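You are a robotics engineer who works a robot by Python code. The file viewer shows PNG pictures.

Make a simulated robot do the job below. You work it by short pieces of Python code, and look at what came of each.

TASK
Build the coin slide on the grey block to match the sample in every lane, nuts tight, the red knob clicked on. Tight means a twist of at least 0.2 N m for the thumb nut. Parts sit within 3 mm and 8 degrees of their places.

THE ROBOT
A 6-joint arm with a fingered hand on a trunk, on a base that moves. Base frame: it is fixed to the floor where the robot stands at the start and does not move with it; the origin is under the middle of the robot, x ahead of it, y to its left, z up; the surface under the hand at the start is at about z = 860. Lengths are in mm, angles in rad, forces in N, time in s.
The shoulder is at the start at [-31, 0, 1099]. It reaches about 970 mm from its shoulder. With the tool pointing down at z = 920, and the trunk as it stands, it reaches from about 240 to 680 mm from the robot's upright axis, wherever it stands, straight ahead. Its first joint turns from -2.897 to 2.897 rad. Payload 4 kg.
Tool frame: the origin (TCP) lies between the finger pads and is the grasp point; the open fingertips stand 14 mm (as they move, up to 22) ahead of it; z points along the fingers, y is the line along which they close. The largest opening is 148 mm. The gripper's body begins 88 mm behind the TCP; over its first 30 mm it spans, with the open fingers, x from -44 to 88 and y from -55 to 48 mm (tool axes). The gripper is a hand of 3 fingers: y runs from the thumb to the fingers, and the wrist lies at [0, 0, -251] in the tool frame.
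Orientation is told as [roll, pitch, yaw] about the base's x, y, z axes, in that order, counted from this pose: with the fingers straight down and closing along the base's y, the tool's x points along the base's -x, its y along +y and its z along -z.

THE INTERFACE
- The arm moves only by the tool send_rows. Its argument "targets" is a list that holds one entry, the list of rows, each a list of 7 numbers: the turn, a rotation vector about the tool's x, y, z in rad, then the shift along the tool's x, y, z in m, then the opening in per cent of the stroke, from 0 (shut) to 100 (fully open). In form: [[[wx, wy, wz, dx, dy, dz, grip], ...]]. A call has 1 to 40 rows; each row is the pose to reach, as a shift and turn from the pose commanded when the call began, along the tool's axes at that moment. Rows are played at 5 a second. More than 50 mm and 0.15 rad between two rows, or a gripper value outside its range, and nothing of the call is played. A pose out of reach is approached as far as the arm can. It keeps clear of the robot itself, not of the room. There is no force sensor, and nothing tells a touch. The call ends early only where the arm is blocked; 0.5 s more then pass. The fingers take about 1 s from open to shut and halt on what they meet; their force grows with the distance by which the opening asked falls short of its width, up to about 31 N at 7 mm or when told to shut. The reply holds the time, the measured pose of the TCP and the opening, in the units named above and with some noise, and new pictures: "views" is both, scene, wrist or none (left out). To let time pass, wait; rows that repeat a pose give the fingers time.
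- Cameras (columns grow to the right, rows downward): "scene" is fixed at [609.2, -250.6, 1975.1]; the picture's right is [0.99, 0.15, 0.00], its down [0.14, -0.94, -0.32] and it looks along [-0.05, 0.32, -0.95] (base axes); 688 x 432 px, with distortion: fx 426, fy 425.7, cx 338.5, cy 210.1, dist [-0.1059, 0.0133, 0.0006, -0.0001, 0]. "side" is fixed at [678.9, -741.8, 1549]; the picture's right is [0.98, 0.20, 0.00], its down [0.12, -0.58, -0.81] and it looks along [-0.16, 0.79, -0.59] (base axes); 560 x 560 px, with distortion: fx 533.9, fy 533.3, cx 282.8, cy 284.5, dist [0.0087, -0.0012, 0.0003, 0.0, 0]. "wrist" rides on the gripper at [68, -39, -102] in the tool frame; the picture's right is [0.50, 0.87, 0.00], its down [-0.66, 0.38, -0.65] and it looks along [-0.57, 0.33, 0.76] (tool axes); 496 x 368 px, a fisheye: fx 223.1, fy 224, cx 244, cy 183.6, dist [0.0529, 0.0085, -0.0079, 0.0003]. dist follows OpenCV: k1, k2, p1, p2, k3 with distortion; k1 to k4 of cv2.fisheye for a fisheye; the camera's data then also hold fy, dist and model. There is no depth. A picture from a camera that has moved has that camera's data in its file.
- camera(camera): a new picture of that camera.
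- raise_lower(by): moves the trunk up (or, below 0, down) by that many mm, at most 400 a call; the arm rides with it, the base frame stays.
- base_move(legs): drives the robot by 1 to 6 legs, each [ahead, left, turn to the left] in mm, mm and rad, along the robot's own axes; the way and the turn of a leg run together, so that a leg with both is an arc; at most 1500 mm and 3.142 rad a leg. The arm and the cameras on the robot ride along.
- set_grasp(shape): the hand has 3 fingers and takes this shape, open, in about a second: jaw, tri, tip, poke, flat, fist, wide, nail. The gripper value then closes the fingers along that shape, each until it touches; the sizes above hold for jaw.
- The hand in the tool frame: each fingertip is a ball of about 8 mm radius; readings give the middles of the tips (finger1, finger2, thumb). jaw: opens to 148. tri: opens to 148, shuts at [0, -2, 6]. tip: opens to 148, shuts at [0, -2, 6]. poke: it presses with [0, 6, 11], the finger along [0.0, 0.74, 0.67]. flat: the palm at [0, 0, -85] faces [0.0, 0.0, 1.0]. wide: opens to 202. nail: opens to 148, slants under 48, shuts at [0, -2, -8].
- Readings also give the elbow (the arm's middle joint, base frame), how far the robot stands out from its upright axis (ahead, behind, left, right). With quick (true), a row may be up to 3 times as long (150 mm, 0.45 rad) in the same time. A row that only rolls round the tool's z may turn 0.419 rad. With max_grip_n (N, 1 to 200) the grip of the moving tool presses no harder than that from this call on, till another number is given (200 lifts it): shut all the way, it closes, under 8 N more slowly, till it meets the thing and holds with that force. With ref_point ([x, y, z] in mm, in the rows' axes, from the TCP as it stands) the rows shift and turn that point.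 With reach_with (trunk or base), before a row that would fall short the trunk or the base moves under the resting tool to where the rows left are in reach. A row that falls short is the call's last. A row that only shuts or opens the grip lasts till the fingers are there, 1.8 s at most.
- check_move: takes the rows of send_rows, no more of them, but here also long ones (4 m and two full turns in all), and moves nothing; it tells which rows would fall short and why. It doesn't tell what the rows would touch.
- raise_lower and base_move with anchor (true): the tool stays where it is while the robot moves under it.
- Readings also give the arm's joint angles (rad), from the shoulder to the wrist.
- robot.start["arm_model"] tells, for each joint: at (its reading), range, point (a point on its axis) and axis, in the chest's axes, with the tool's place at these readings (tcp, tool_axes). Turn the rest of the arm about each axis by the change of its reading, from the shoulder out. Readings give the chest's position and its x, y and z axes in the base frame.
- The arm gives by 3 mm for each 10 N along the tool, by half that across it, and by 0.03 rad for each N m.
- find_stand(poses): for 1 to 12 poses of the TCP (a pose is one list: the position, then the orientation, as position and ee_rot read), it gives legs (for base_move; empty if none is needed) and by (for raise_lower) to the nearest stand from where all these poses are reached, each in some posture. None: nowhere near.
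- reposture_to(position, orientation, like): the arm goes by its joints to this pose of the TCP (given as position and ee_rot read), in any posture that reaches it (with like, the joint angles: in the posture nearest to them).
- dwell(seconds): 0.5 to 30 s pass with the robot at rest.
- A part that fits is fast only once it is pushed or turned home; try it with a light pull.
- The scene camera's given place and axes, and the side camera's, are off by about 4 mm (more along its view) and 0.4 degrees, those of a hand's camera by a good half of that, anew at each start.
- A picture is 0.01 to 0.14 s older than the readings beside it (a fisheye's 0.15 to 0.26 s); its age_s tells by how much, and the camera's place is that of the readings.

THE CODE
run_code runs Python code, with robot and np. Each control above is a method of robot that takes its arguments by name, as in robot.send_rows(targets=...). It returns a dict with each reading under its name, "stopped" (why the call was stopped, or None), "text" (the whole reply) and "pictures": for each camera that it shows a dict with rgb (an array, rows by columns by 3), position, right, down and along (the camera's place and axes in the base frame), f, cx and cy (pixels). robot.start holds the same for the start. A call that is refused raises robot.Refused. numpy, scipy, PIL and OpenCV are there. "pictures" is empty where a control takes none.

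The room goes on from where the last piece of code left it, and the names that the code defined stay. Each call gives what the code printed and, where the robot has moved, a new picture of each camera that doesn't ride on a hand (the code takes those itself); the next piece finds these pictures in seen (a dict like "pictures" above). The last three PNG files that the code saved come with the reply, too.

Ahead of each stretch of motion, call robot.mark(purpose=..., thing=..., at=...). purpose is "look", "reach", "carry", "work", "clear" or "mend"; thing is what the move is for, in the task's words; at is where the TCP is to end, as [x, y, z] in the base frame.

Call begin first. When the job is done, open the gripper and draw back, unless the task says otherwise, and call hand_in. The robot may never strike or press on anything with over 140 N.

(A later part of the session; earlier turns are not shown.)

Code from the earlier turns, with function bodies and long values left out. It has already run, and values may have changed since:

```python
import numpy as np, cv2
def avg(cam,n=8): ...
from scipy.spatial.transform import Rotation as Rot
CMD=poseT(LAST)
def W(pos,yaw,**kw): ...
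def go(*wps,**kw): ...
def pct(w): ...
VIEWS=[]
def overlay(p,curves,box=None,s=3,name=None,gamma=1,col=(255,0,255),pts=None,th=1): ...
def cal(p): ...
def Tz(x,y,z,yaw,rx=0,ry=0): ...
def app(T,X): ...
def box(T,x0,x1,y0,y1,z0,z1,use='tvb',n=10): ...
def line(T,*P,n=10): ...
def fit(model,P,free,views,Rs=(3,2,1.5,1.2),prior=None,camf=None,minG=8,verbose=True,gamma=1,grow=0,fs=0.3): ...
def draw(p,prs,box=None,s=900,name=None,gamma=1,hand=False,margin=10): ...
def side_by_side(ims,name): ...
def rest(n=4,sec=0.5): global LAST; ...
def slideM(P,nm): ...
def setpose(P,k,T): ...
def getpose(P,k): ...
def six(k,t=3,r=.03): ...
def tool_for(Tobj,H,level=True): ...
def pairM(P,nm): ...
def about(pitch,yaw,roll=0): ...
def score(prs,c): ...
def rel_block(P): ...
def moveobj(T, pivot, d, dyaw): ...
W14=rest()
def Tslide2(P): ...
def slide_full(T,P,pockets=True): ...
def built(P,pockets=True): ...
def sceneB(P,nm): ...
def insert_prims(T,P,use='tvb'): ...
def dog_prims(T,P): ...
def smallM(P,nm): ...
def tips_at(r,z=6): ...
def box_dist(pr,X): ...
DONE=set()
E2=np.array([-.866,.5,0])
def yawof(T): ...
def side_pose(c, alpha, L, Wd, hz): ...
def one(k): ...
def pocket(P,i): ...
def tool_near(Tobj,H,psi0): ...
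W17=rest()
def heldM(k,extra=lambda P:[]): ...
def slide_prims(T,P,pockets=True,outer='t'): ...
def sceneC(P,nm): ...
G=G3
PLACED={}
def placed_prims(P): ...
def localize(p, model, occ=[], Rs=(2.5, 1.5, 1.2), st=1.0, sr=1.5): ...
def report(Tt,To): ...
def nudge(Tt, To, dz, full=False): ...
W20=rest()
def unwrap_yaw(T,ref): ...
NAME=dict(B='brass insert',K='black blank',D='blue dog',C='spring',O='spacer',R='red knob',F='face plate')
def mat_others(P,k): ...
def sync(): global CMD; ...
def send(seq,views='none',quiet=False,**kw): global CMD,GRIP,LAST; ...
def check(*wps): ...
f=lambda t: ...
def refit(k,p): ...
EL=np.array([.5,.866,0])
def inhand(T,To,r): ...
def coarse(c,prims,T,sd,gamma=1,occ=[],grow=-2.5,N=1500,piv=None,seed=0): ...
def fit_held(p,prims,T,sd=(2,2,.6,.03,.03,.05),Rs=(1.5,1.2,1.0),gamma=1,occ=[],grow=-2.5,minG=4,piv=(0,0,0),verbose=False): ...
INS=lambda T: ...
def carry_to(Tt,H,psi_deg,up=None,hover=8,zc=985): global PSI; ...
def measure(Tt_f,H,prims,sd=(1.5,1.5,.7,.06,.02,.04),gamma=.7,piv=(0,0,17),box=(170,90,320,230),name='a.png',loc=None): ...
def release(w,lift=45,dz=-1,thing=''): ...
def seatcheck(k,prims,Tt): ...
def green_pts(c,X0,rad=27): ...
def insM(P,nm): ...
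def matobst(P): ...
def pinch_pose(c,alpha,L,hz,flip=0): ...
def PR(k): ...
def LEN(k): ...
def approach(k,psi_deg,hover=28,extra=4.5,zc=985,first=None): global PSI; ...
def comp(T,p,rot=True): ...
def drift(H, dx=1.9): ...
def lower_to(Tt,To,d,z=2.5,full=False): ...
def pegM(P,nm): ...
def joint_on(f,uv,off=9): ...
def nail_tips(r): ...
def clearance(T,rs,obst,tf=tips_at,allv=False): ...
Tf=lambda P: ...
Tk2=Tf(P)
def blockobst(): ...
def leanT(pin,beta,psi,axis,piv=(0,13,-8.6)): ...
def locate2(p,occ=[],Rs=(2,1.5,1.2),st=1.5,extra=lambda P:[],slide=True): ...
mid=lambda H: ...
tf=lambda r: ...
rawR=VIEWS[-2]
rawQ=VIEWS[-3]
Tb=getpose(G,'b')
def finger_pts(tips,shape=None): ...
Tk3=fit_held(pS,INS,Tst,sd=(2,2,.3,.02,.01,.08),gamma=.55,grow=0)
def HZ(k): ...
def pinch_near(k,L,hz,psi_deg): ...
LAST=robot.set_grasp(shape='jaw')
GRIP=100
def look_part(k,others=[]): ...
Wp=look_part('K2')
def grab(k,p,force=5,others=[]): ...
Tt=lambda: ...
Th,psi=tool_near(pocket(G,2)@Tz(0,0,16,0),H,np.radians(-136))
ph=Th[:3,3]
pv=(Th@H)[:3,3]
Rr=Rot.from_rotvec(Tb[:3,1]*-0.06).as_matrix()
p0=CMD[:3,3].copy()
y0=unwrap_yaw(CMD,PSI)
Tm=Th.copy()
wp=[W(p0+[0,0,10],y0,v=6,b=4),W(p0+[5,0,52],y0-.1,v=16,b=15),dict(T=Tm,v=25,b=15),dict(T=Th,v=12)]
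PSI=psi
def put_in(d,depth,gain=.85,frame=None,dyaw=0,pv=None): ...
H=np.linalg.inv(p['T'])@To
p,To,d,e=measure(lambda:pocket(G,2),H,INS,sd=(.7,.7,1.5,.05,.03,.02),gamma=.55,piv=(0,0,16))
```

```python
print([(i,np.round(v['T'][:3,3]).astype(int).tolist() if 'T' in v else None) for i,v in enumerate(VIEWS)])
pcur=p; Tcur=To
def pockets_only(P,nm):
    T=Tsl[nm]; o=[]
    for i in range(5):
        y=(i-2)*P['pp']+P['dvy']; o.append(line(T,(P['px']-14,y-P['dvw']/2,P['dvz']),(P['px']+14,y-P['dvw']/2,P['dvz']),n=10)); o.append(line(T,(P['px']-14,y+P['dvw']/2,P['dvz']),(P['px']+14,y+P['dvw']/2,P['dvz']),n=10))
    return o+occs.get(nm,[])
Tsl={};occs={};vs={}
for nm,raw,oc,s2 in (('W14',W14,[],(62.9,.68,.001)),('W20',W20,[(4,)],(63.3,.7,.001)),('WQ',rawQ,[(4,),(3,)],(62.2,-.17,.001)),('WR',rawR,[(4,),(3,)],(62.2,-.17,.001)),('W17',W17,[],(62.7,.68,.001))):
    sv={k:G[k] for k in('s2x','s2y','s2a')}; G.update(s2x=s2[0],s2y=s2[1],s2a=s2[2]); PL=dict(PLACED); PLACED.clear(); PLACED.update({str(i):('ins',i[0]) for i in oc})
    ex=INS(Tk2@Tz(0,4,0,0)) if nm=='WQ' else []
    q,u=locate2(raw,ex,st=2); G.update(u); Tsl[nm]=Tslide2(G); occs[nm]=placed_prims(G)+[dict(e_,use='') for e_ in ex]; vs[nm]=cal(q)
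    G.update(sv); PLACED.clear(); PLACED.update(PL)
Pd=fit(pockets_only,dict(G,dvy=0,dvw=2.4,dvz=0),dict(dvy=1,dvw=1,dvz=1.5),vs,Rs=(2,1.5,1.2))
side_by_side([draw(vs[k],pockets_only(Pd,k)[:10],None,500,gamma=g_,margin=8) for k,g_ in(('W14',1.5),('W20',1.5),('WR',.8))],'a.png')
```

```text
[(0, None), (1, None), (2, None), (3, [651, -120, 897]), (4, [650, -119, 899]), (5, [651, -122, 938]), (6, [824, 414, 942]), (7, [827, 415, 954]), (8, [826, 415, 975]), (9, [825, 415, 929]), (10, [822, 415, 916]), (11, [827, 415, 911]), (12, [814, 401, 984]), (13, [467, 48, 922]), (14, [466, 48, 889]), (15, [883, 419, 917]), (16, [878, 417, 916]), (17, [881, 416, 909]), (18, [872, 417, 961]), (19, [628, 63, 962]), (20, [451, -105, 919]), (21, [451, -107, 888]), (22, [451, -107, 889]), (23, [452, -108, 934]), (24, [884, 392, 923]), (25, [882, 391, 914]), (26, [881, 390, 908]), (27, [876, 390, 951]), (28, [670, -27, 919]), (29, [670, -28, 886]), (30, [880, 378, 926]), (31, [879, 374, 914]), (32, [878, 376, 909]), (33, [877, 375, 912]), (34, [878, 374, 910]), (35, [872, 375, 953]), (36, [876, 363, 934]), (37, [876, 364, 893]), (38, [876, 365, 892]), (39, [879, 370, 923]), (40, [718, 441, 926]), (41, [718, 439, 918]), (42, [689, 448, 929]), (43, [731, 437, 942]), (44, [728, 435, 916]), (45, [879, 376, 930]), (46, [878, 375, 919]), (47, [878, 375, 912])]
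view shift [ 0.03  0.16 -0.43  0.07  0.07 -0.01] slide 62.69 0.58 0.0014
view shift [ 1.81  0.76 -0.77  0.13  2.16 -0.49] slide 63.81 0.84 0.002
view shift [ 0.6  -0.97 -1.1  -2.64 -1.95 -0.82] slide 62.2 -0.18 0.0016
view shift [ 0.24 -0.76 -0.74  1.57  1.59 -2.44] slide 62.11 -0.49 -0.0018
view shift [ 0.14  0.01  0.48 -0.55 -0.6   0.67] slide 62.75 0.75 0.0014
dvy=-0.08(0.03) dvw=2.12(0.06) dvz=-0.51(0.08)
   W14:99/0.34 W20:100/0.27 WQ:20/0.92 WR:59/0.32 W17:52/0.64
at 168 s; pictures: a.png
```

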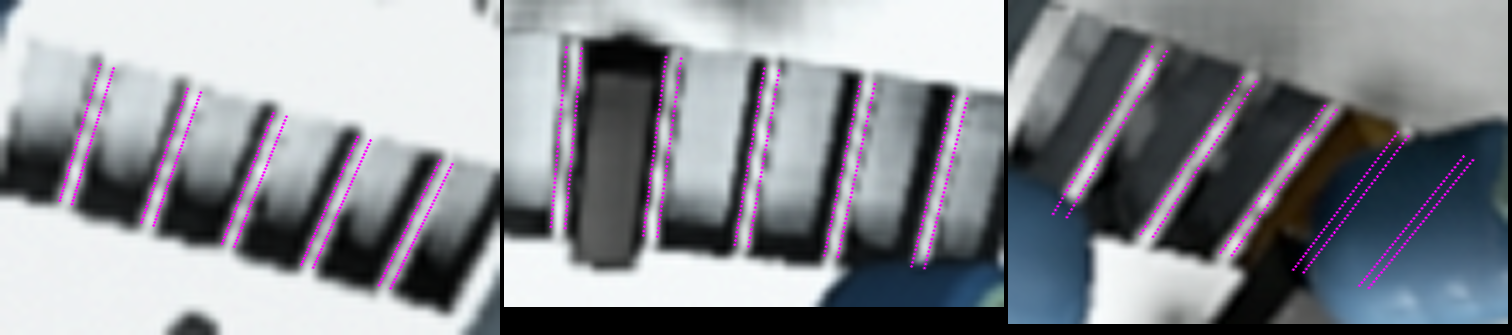

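```python
vs={}
for i in(42,43,44):
    q,u=locate2(VIEWS[i],INS(Tk3),st=2,slide=False); vs[i]=cal(q)
Pk=dict(G,kx_=Tk3[0,3],ky_=Tk3[1,3],ka_=G['K2a'],kz_=G['bz'],L=30,Wd=9.4,Hh=22.5)
km=lambda P,nm:[box(Tz(P['kx_'],P['ky_'],P['kz_'],P['ka_']),-P['L']/2,P['L']/2,-P['Wd']/2,P['Wd']/2,0,P['Hh'],'tvb',12)]
Pk=fit(km,Pk,dict(kx_=2,ky_=2,ka_=.03,kz_=.3,L=1,Wd=1,Hh=1.5),vs,Rs=(3,2,1.5,1),gamma=.55,minG=4)
q45,u=locate2(VIEWS[45],INS(VIEWS[45]['T']@H),st=2)
ims=[draw(vs[i],km(Pk,0),None,380,gamma=.5,margin=6) for i in(42,44)]
im=cv2.resize(np.clip(VIEWS[45]['rgb'][112:170,205:280].astype(float)*2.6,0,255).astype(np.uint8),None,fx=9,fy=9,interpolation=cv2.INTER_CUBIC)
side_by_side(ims+[im],'a.png')
```

```text
view shift [-0.24  0.87  1.73 -0.43 -0.39 -3.51] slide 62.68 0.2 -0.0018
view shift [-0.34  0.38  0.59  1.82 -0.86 -2.36] slide 62.68 0.2 -0.0018
view shift [-0.5   0.55  0.01 -0.29 -0.77 -1.17] slide 62.68 0.2 -0.0018
kx_=713.53(0.09) ky_=440.59(0.04) ka_=1.2513(0.0066) kz_=893.6358(0.2898) L=29.42(0.09) Wd=9.16(0.11) Hh=24.88(0.31)
   42:60/0.34 43:64/0.23 44:60/0.31
view shift [ 1.41 -0.41  0.97  2.28  2.5  -1.71] slide 62.74 0.35 -0.0009
at 168 s; pictures: a.png
```

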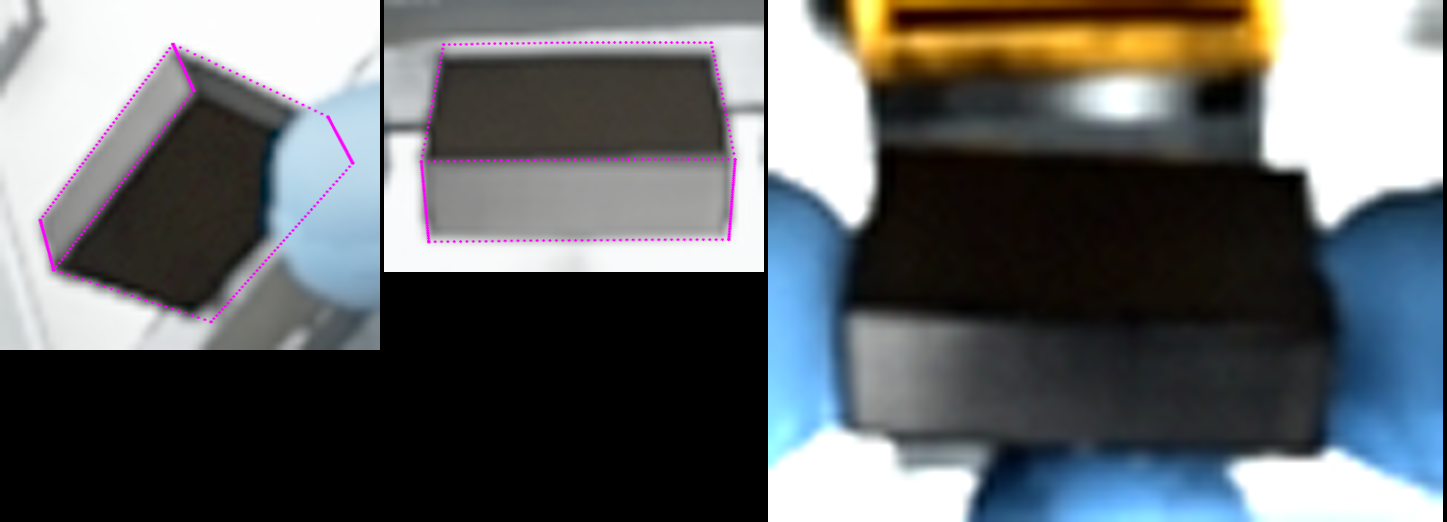

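```python
H=np.linalg.inv(pcur['T'])@Tcur
robot.mark(purpose='mend',thing='black blank',at=CMD[:3,3].tolist())
T1=CMD.copy(); T1[2,3]+=3.2; T2=T1.copy(); T2[:3,3]+=Tb[:3,:3]@[.5,-1.0,0.3]
go(dict(T=T1,v=2,b=.5),dict(T=T2,v=1),quiet=True)
p,To,d,e=measure(lambda:pocket(G,2),H,INS,sd=(.7,.7,.7,.02,.03,.02),gamma=.55,piv=(0,0,16),name=None)
side_by_side([overlay(v,[],(200,118,285,190),6,gamma=.5) for v in VIEWS[-3:]],'a.png')
```

```text
rest pos [877.64 375.7  912.63] rot [   57.45    29.72 -2312.48] dev [-0.38  1.52 -2.28] [-4.3 -3.8 -4.1] w 25.7 [[18.7, 12.0, 4.9], [-1.0, 1.5, 2.3], [0.0, -24.7, 5.1]]
view shift [ 1.54 -0.79  0.43  0.63  5.12 -2.12] slide 62.64 0.28 -0.0017
 slip: part in target frame [-0.13  0.6  -0.41] roll,pitch,yaw mrad [-6. -2.  5.]
part in target frame [-0.36  0.46 -0.82] roll,pitch,yaw mrad [ -4. -32.  15.]
at 170 s; pictures: scene, side, a.png
```

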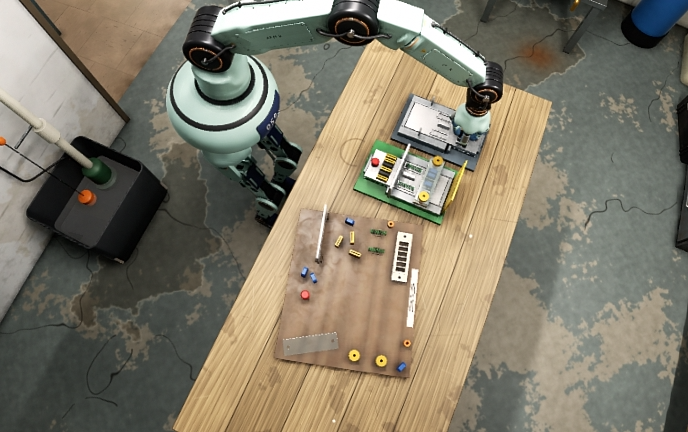

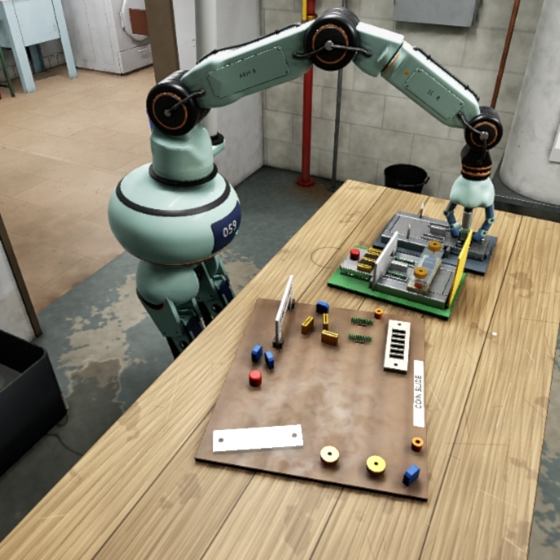

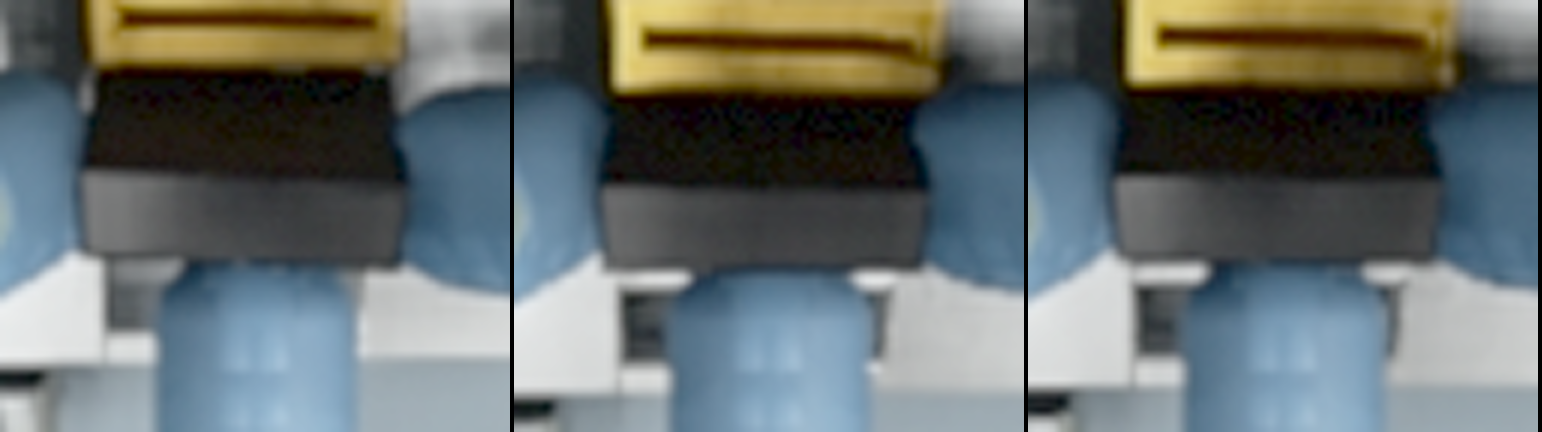

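```python
T1=CMD.copy(); T1[2,3]+=3.5; T2=T1.copy(); T2[:3,3]+=Tb[:3,:3]@[.1,-.7,0]; T3=T2.copy(); T3[2,3]=910.0
go(dict(T=T1,v=2.5,b=.5),dict(T=T2,v=1,b=.2),dict(T=T3,v=2),quiet=True)
p,To,d,e=measure(lambda:pocket(G,2),H,INS,sd=(.7,.7,1.2,.02,.03,.02),gamma=.55,piv=(0,0,16),name=None)
print(app(np.linalg.inv(pocket(G,2))@p['T'],p['r']['fingertips']))
side_by_side([overlay(v,[],(200,118,285,190),6,gamma=.5) for v in [VIEWS[46]]+VIEWS[-2:]],'a.png')
```

```text
rest pos [878.67 373.95 910.66] rot [   56.38    30.97 -2312.95] dev [0.74 0.47 0.66] [-2.6 -3.8 -4.5] w 25.5 [[18.7, 12.0, 4.9], [-1.0, 1.5, 2.3], [0.0, -24.7, 5.1]]
view shift [ 1.57 -0.02 -0.86  0.38  5.3  -1.36] slide 62.59 0.21 -0.0012
 slip: part in target frame [-0.49  0.18 -0.02] roll,pitch,yaw mrad [-5.  1.  2.]
part in target frame [ 0.59 -0.56 -3.68] roll,pitch,yaw mrad [ -1. -29.  12.]
[[ 20.69  -1.59  12.35]
 [  2.28 -14.39  13.85]
 [-20.41  -1.61   9.72]]
at 172 s; pictures: scene, side, a.png
```

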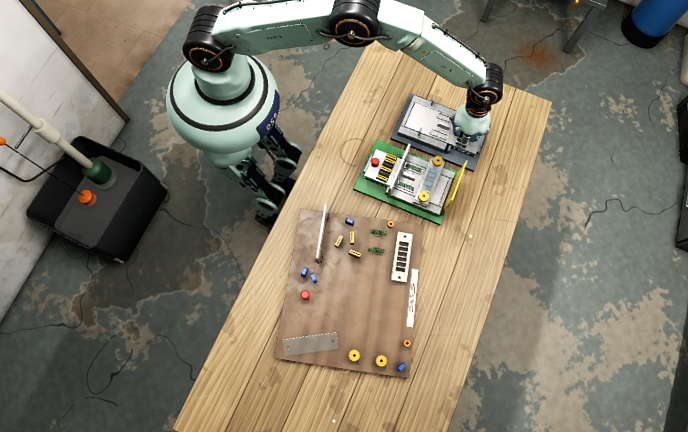

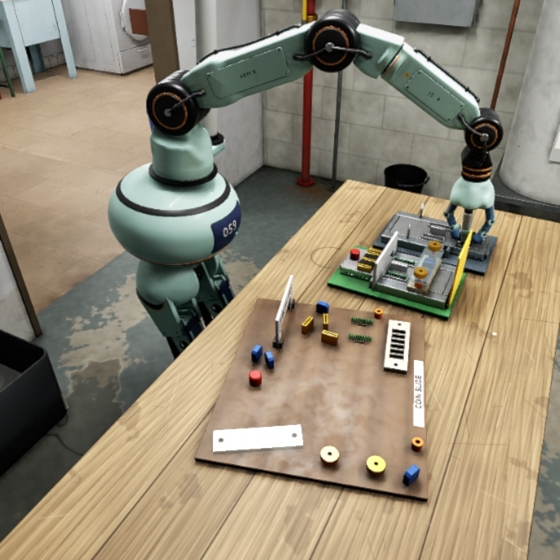

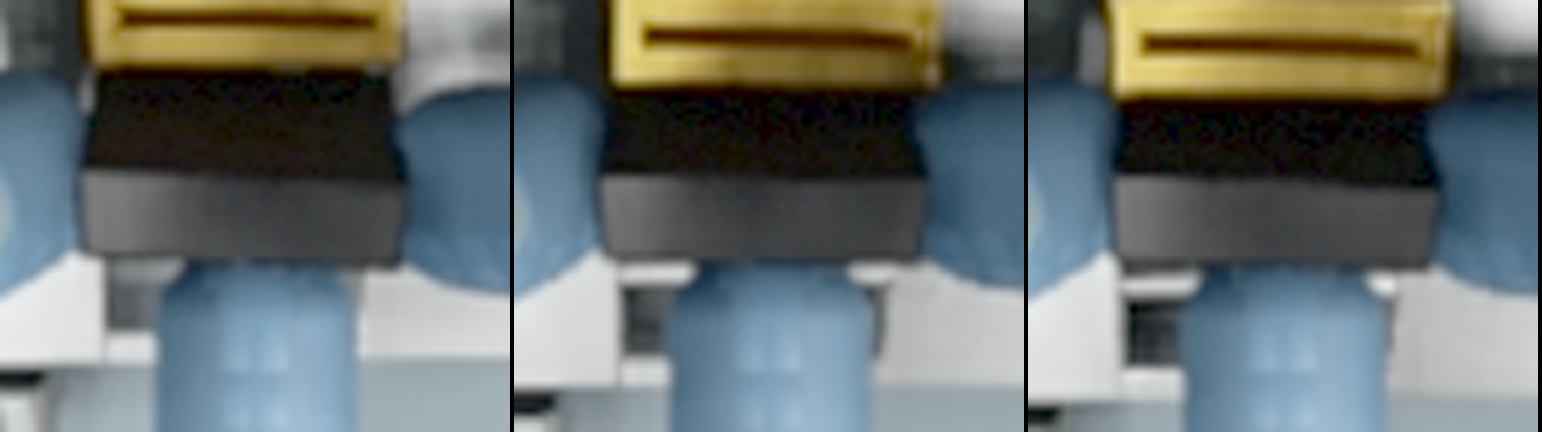

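```python
release(42,dz=0,thing='black blank'); PLACED['K2']=('ins',2)
p0=rest(2); p,u=locate2(p0); G.update(u)
draw(cal(p),[dict(q,use='t') for q in placed_prims(G)],(180,60,310,190),650,'a.png',gamma=.6);
```

```text
rest pos [871.75 374.51 955.82] rot [   -1.97    -0.41 -2309.58] dev [-1.19  1.02  0.82] [ 1.   1.7 -1. ] w 41.8 [[25.2, 15.1, 5.6], [-24.7, 14.4, 6.1], [-0.5, -28.8, 6.1]]
view shift [ 1.68  0.46 -0.01  1.64  4.7  -3.04] slide 62.87 0.47 0.0011
at 175 s; pictures: scene, side, a.png
```

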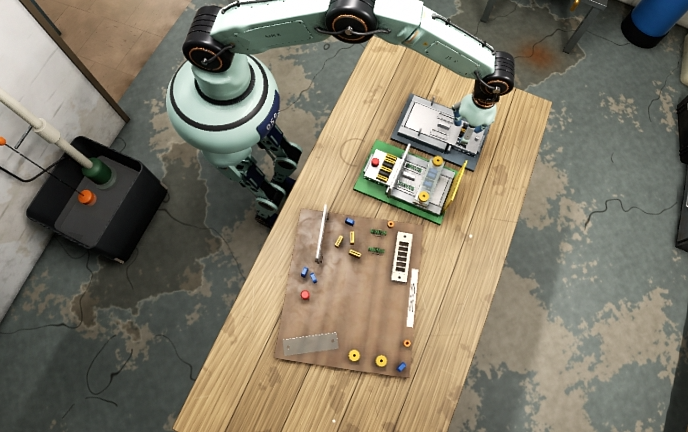

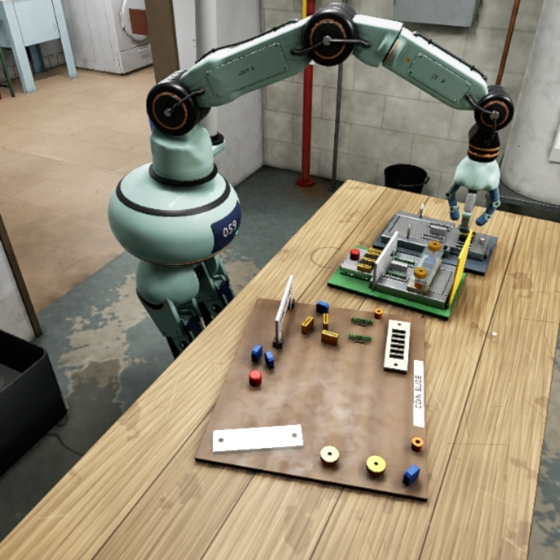

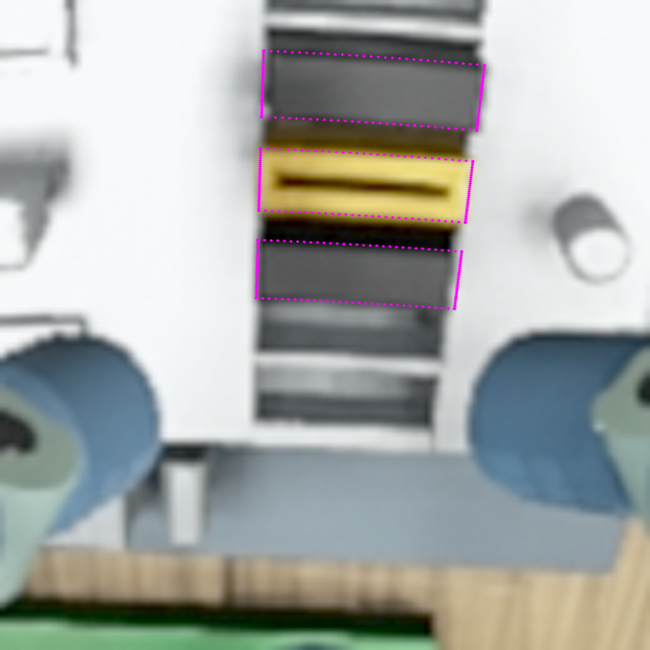

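```python
def HZ(k): return 15.0 if k[0]=='D' else 16.5
def approach(k,psi_deg,hover=28,extra=4.5,zc=990,first=None):
    global PSI
    Tg,psi,rc=pinch_near(k,LEN(k),HZ(k),psi_deg); pg=Tg[:3,3]
    ob=matobst(G); ob.pop(k); cl=clearance(Tg,[rc+extra,rc,15],ob); print(k,'psi',np.degrees(psi).round(1),'clear',cl); assert cl[0]>1
    y0=unwrap_yaw(CMD,PSI); f=lambda t:y0+(psi-y0)*t; p1=np.array(first or [745,365,zc]); u=(p1-pg)[:2]; u=u/np.linalg.norm(u)
    wp=[W(p1,f(.2),b=70,g=pct(2*(rc+extra)-16)),W([pg[0]+u[0]*60,pg[1]+u[1]*60,zc-5],f(.9),b=50),W(pg+[0,0,hover+25],psi,b=18),W(pg+[0,0,hover],psi,v=16)]
    check(*wp); robot.mark(purpose='reach',thing=NAME[k[0]],at=pg.tolist()); go(*wp,quiet=True); PSI=psi
    return look_part(k,mat_others(G,k))
def fetch_insert(k,psi_deg,lane,psi_place):
    Wp=approach(k,psi_deg)
    H=grab(k,Wp,others=mat_others(G,k))
    robot.mark(purpose='carry',thing=NAME[k[0]],at=(tool_near(pocket(G,lane)@Tz(0,0,-5,0),H,np.radians(psi_place))[0][:3,3]).tolist())
    carry_to(pocket(G,lane),H,psi_place,up=True,hover=16,zc=990); DONE.add(k)
    p,To,d,e=measure(lambda:pocket(G,lane),H,INS,sd=(1.5,2,.7,.08,.02,.05),piv=(0,0,16),name='b.png'); inhand(p['T'],To,p['r'])
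    return p,To,d,e
p,To,d,e=fetch_insert('B4',-134,1,-136)
```

```text
B4 psi -133.8 clear (8.1, 'B2', 'T', 5, 31.1)
rest pos [612.26  -9.41 920.28] rot [    1.25     4.54 -2333.07] dev [0.22 0.52 0.35] [ 2.4 -4.   1.9] w 45.7 [[27.6, 16.2, 6.5], [-27.7, 15.2, 5.5], [-0.3, -30.3, 6.1]]
part in target frame [ 0.77 -2.24 -0.23] roll,pitch,yaw mrad [-0.  0. -4.]
rest pos [612.08 -11.6  891.45] rot [   -5.46    -2.63 -2341.69] dev [ 0.1   1.19 -0.64] [ 4.3  1.7 -0.5] w 45.7 [[27.6, 16.2, 6.5], [-27.7, 15.2, 5.5], [-0.3, -30.3, 6.1]]
grasp error [ 0.91 -0.06  0.27]
t 182.4 pos [611.6, -12.2, 892.1] dev [-0.38  0.6   0.02] w 28.5 tips [[21.5, 13.1, 6.7], [-15.1, 8.9, 5.9], [0.3, -26.0, 6.5]]
tips in part frame F1,F2,T [[21.2, -2.7, 15.4], [-0.9, -32.2, 16.3], [-23.3, -1.3, 15.9]]
rest pos [876.81 362.3  933.13] rot [    1.07    -1.39 -2369.93] dev [0.92 0.89 1.2 ] [-1.7  0.3 -0.5] w 22.0 [[21.0, 12.8, 5.4], [-0.7, -0.5, 2.4], [0.0, -22.8, 5.3]]
view shift [ 0.65  0.3  -1.49  2.1   6.26 -2.58] slide 62.93 0.38 0.0007
 slip: part in target frame [ 1.03  1.71 -0.17] roll,pitch,yaw mrad [-55.   0.  12.]
part in target frame [ 2.09  3.35 15.52] roll,pitch,yaw mrad [-57.   0.   9.]
tips in part frame F1,F2,T [[20.8, -3.6, 16.7], [-1.8, -15.6, 19.2], [-20.6, -3.4, 17.1]]
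at 188 s; pictures: scene, side, a.png, b.png
```

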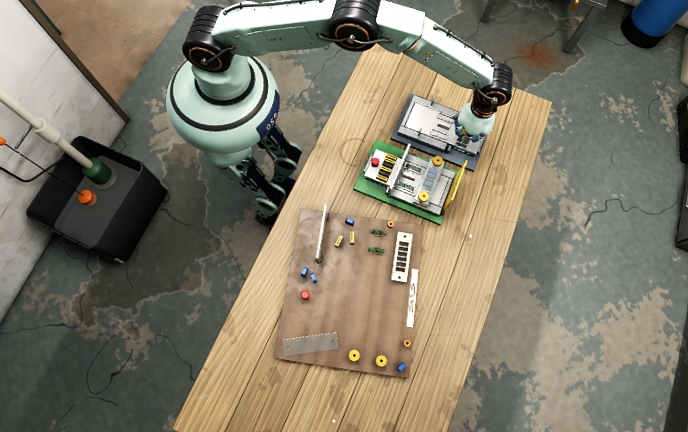

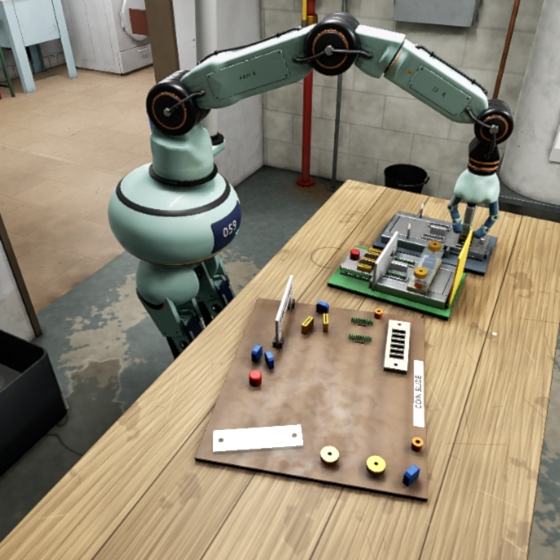

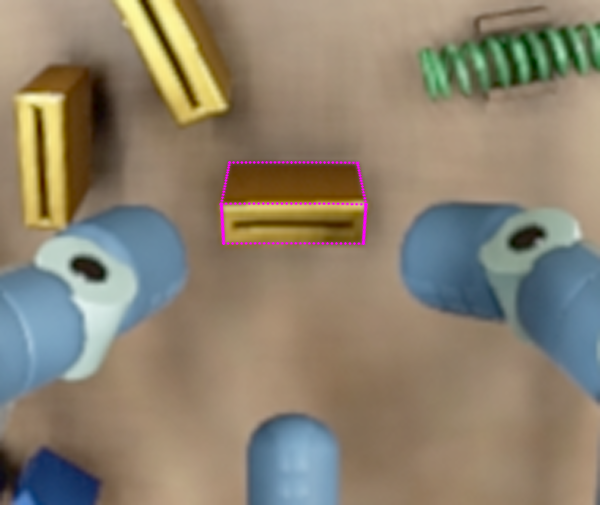

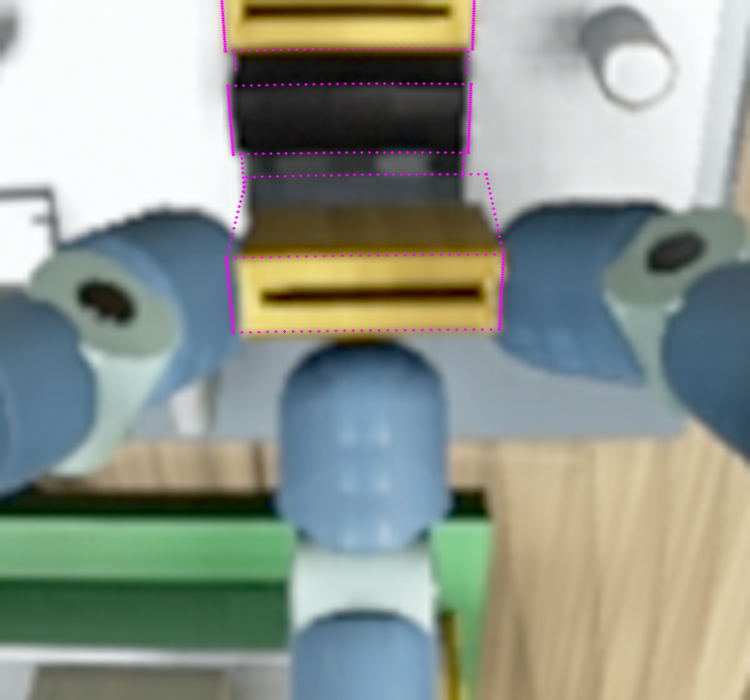

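```python
T_=To@Tz(0,-2,17,0)@Tz(0,0,0,0,-.2,0)@Tz(0,2,-17,0)
To=fit_held(p,INS,T_,sd=(1.5,1.5,.7,.12,.02,.04),gamma=.7,piv=(0,-2,16),grow=-4,occ=placed_prims(G),verbose=True); d,e=report(pocket(G,1),To); inhand(p['T'],To,p['r'])
draw(cal(p),INS(To),(190,110,300,190),650,'a.png',gamma=.6);
```

```text
h0=0.07(0.13) h1=-1.36(0.19) h2=-0.06(0.63) h3=0.0206(0.0107) h4=0.0077(0.0137) h5=-0.0000(0.0106)
   W:36/0.29
part in target frame [ 2.07 -1.07 15.91] roll,pitch,yaw mrad [-237.    8.    7.]
tips in part frame F1,F2,T [[20.7, -2.2, 16.6], [-1.8, -14.4, 16.7], [-20.6, -2.0, 16.7]]
at 188 s; pictures: a.png
```

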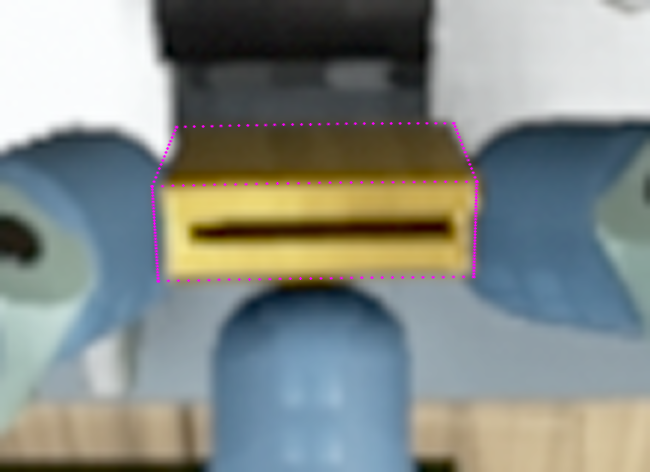

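```python
H=np.linalg.inv(p['T'])@To
lower_to(pocket(G,1)@Tz(0,-.6,0,0),To@Tz(.25,0,0,0),d,z=3.5)
p,To,d,e=measure(lambda:pocket(G,1),H,INS,sd=(.7,.5,.3,.04,.01,.02),piv=(0,-2,16))
```

```text
rest pos [873.29 363.34 919.67] rot [   -0.22    -2.05 -2378.78] dev [-0.41  0.82  0.15] [-1.3  1.6 -2.3] w 22.8 [[19.7, 12.2, 6.0], [-0.7, -0.5, 2.4], [0.0, -22.8, 5.3]]
view shift [ 1.17 -0.2  -0.4   2.54  4.6  -2.46] slide 62.99 0.45 0.0003
 slip: part in target frame [-0.27  0.04  0.  ] roll,pitch,yaw mrad [  8.  -1. -10.]
part in target frame [-1.21 -1.34  3.53] roll,pitch,yaw mrad [-228.    5.  -11.]
at 190 s; pictures: scene, side, a.png
```

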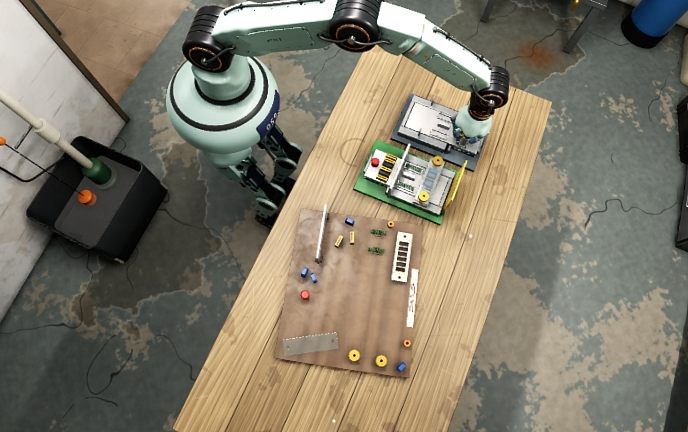

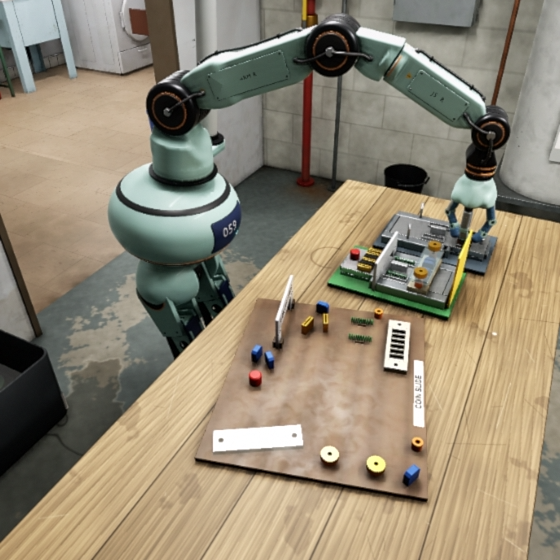

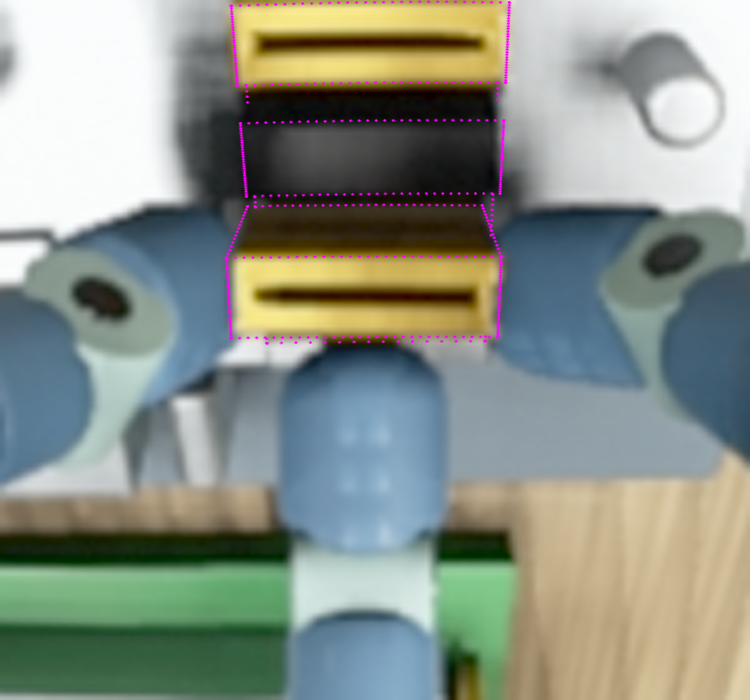

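```python
H=np.linalg.inv(p['T'])@To
T1=moveobj(CMD,To[:3,3],Tb[:3,:3]@[1.2,1.0,-.6],.008); T2=T1.copy(); T2[2,3]=CMD[2,3]-3.5-3.0
T3=T2.copy(); T3[:3,3]+=Tb[:3,:3]@[0,-2.4,-2.2]
go(dict(T=T1,v=1.5,b=.3),dict(T=T2,v=2.5,b=.3),dict(T=T3,v=1.5),quiet=True)
p,To,d,e=measure(lambda:pocket(G,1),H,INS,sd=(.7,.7,1.2,.12,.03,.02),piv=(0,-2,16))
```

```text
rest pos [875.27 362.38 910.93] rot [    1.01    -0.39 -2369.09] dev [0.7  1.57 0.1 ] [-1.  -0.4 -0.6] w 23.0 [[21.0, 11.4, 5.9], [-0.7, -0.5, 2.4], [-0.2, -24.1, 5.6]]
view shift [ 0.71 -0.71  0.06  2.63  2.29 -2.12] slide 63.13 0.31 0.002
 slip: part in target frame [ 0.2   0.41 -1.  ] roll,pitch,yaw mrad [33.  2. -3.]
part in target frame [ 0.66 -2.09 -5.79] roll,pitch,yaw mrad [-193.    2.   -6.]
at 192 s; pictures: scene, side, a.png
```

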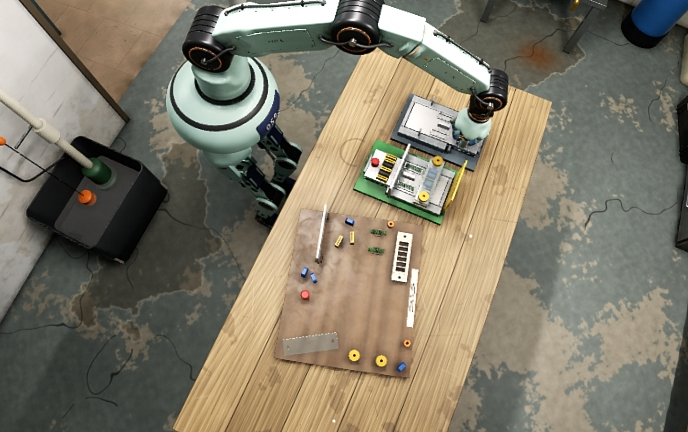

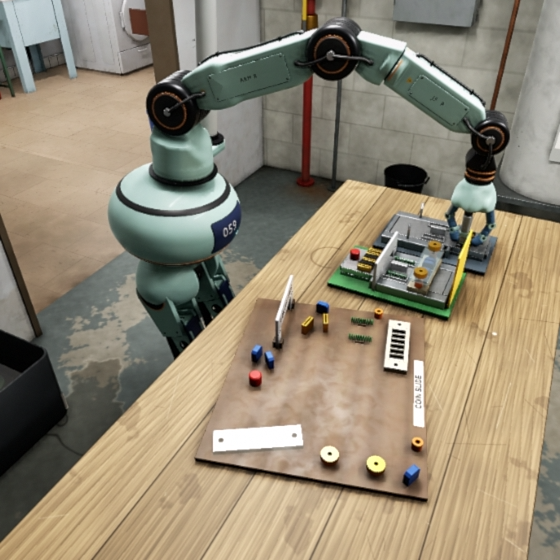

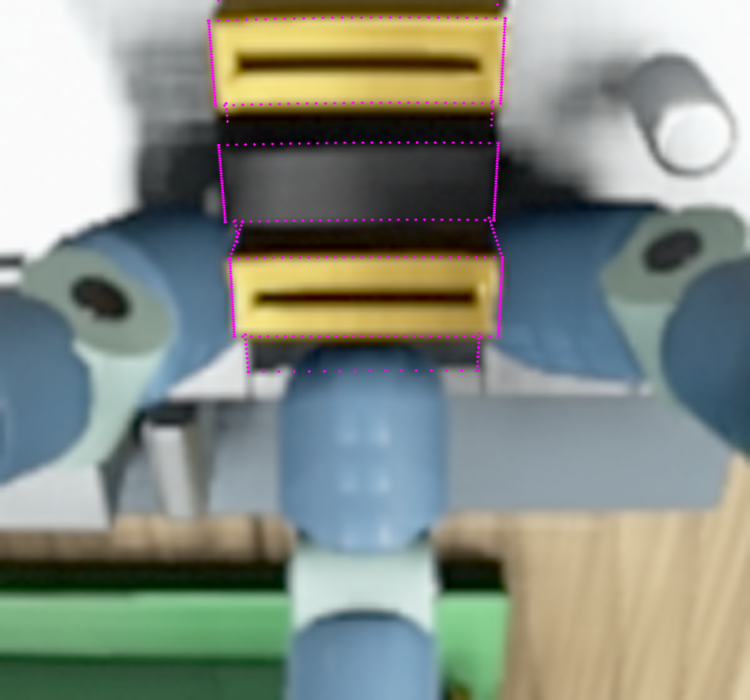

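```python
T1=CMD.copy(); T1[:3,3]+=Tb[:3,:3]@[-.3,-2.0,0]; go(dict(T=T1,v=2),quiet=True)
release(42,dz=0,thing='brass insert'); PLACED['B4']=('ins',1)
p0=rest(2); p,u=locate2(p0); G.update(u)
draw(cal(p),[dict(q,use='t') for q in placed_prims(G)],(180,40,310,170),500,'a.png',gamma=.6);
```

```text
rest pos [867.62 358.51 953.94] rot [    0.15    -1.22 -2369.66] dev [-1.12 -0.46 -1.89] [-1.   0.8 -1.2] w 41.9 [[26.6, 14.8, 6.0], [-23.0, 13.4, 5.7], [-0.1, -28.7, 6.1]]
view shift [ 1.31  0.27  0.01  1.89  5.64 -2.2 ] slide 62.91 0.52 0.0027
at 196 s; pictures: scene, side, a.png
```

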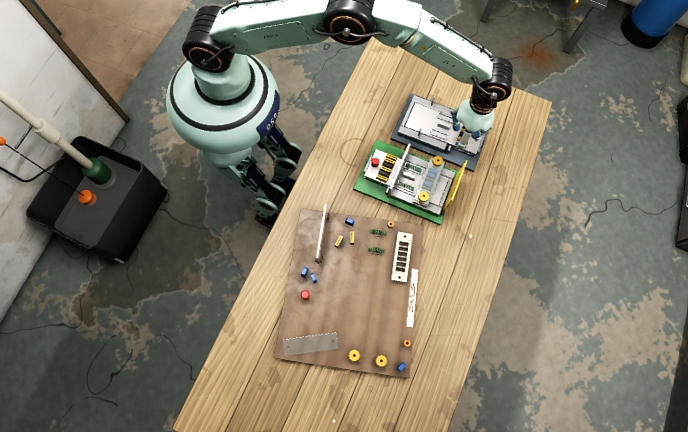

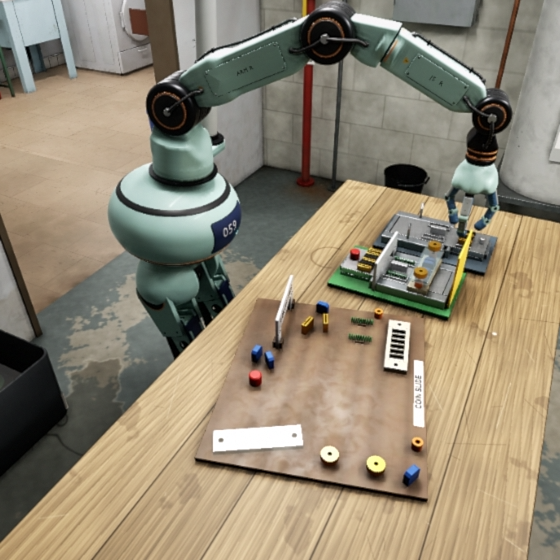

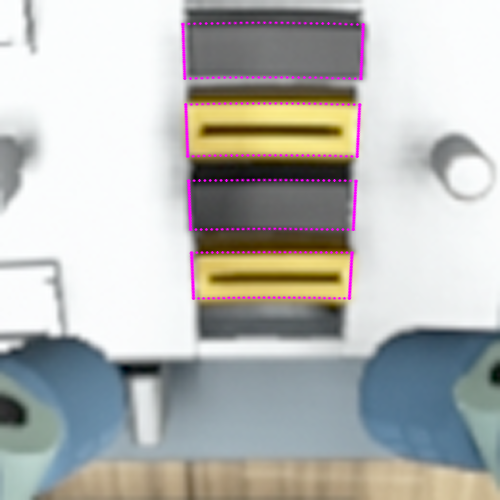

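```python
import inspect
from PIL import Image
s_=avg('scene',4); d_=avg('side',4)
def sv(a,name,sc=2):
    a=a['rgb'] if isinstance(a,dict) else a
    im=Image.fromarray(np.clip(a,0,255).astype(np.uint8)); im=im.resize((int(im.width*sc),int(im.height*sc)),Image.BICUBIC); im.save(name)
sv(s_,'a.png',2); sv(d_,'b.png',2)
print({k:round(float(v),2) for k,v in G.items()})
print(DONE,PLACED,PSI,GRIP)
```

```text
{'sx': 654.08, 'sy': -123.03, 'sz': 880.94, 'sa': -0.04, 'sL': 220.2, 'sW': 89.46, 'sH': 11.14, 'fx': -5.22, 'fH': 17.06, 'kx': 95.76, 'px': 60.88, 'pL': 30.92, 'pW': 11.33, 'pp': 13.99, 'rx': 740.34, 'ry': 14.27, 'rz': 880.17, 'ra': -0.03, 'rW': 40.92, 'rL': 132.83, 'rH': 10.0, 'stud': 112.48, 'rr': 2.83, 'qx': 0.06, 'qL': 24.58, 'qW': 9.15, 'mx': 619.3, 'my': -87.43, 'mz': 869.42, 'ma': -0.0, 'mL': 338.42, 'mW': 399.53, 'n1x': 649.18, 'n1y': -251.77, 'n2x': 716.98, 'n2y': -255.25, 'nz': 883.53, 'nr': 13.44, 'gx': 736.0, 'gy': 237.0, 'gz': 863.0, 'ga': -0.26, 'gL': 260.0, 'gW': 165.0, 'Sn1x': 778.34, 'Sn1y': 167.57, 'Sn2x': 809.7, 'Sn2y': 275.78, 'Snz': 934.91, 'bx': 765.43, 'by': 426.44, 'ba': -0.27, 'he0': 0.84, 'S0': -0.89, 'D0': 0.6, 'he1': 0.17, 'S1': -1.81, 'D1': 1.4, 'he2': -3.75, 'S2': -5.73, 'D2': -2.29, 'he3': -0.79, 'S3': -1.35, 'D3': -1.9, 'he4': 3.44, 'S4': 2.71, 'D4': -0.05, 'he5': 1.68, 'S5': 1.18, 'D5': 0.83, 'bz': 893.53, 'bzb': -20.22, 'bzf': -10.98, 'bxb': -59.43, 'bxi': -49.9, 'bxr': 85.02, 'bwi': 44.77, 'bwo': 68.16, 'bxp': 92.57, 'bpt': 5.48, 'bxf': 173.01, 'blt': 6.24, 'blw': 29.26, 'bzl': -5.85, 'bzs': 44.0, 'bpx0': -74.37, 'bpx1': 186.47, 'bpw': 85.06, 'Sx': 788.32, 'Sy': 221.66, 'Sa': 2.87, 'Ssx': 61.64, 'iL': 30.06, 'iW': 9.4, 'iH': 22.5, 'kr': 10.77, 'kH': 18.8, 'Sfx': 88.33, 'fT': 6.02, 'fW': 144.09, 'Sfz': 56.08, 'Scz': 28.0, 'Snz2': 50.78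, 'W0_0': 0.29, 'W0_1': -0.07, 'W0_2': -0.09, 'W0_3': 0.02, 'W0_4': 0.66, 'W0_5': -0.49, 'W1_0': 0.59, 'W1_1': 0.1, 'W1_2': 0.78, 'W1_3': 0.74, 'W1_4': 0.28, 'W1_5': -0.18, 'W2_0': -1.19, 'W2_1': -0.16, 'W2_2': 0.59, 'W2_3': -2.01, 'W2_4': -0.52, 'W2_5': 0.44, 'W3_0': -1.64, 'W3_1': 0.21, 'W3_2': 1.24, 'W3_3': -3.47, 'W3_4': -2.65, 'W3_5': -2.73, 'W4_0': -0.02, 'W4_1': -0.17, 'W4_2': 0.65, 'W4_3': -0.06, 'W4_4': -0.04, 'W4_5': -0.26, 'fL': 35.18, 'fWd': 9.85, 'tx': -8.21, 'ty': 30.01, 'tL': 47.81, 'tW': 13.95, 'tt': 2.22, 'tH': 4.97, 'W5_0': 0.06, 'W5_1': 0.04, 'W5_2': -0.42, 'W5_3': -0.12, 'W5_4': -0.24, 'W5_5': 0.27, 'W7_0': -0.15, 'W7_1': 0.41, 'W7_2': 0.96, 'W7_3': 0.56, 'W7_4': -0.39, 'W7_5': 0.02, 'W13_0': -0.05, 'W13_1': -0.14, 'W13_2': -0.21, 'W13_3': 0.6, 'W13_4': -0.67, 'W13_5': -0.51, 'W14_0': 0.05, 'W14_1': 0.2, 'W14_2': -0.34, 'W14_3': -0.04, 'W14_4': 0.01, 'W14_5': 0.04, 's2x': 62.91, 's2y': 0.52, 's2a': 0.0, 'bwg': 46.2, 'B1x': 463.77, 'B1y': -102.25, 'B1a': -1.27, 'B1z': 869.42, 'B2x': 568.88, 'B2y': 31.57, 'B2a': 1.21, 'B2z': 869.42, 'B3x': 601.81, 'B3y': 46.29, 'B3a': 1.72, 'B3z': 869.42, 'B4x': 615.72, 'B4y': 1.79, 'B4a': -0.24, 'B4z': 869.42, 'K1x': 474.78, 'K1y': 49.35, 'K1a': 0.12, 'K1z': 869.42, 'K2x': 714.98, 'K2y': 439.7, 'K2a': 1.26, 'K2z': 893.63, 'D1x': 493.09, 'D1y': -64.3, 'D1a': 1.33, 'D1z': 869.42, 'D2x': 518.3, 'D2y': -75.72, 'D2a': -1.03, 'D2z': 869.42, 'D3x': 589.64, 'D3y': 88.64, 'D3a': -0.3, 'D3z': 869.42, 'D4x': 767.04, 'D4y': -263.01, 'D4a': 0.91, 'D4z': 869.42, 'dL': 23.31, 'dW': 9.25, 'dH': 24.84, 'dC': 3.8, 'dD': 5.0, 'Fx': 523.04, 'Fy': 37.33, 'Fz': 939.75, 'Fa': 0.01, 'fHt': 60.0, 'C1x': 671.4, 'C1y': 73.0, 'C1a': 0.0, 'C2x': 670.5, 'C2y': 22.8, 'C2a': -0.01, 'Rx': 504.38, 'Ry': -122.35, 'Rz': 889.06, 'O1x': 775.8, 'O1y': -204.11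, 'O1z': 883.75, 'O2x': 700.54, 'O2y': 98.29, 'O2z': 884.57, 'W15_0': 0.0, 'W15_1': 0.0, 'W15_2': 0.0, 'W15_3': 0.0, 'W15_4': 0.0, 'W15_5': 0.0, 'W17_0': 0.1, 'W17_1': -0.02, 'W17_2': 0.55, 'W17_3': -0.14, 'W17_4': 0.04, 'W17_5': 0.49, 'sF': 109.65, 'sB': -110.02, 'pgr': 4.5, 'pgH': 14.0}
{'K1', 'B1', 'K2', 'B4'} {'K1': ('ins', 4), 'B1': ('ins', 3), 'K2': ('ins', 2), 'B4': ('ins', 1)} -2.3694747695654277 28.37837837837838
at 196 s; pictures: a.png, b.png
```

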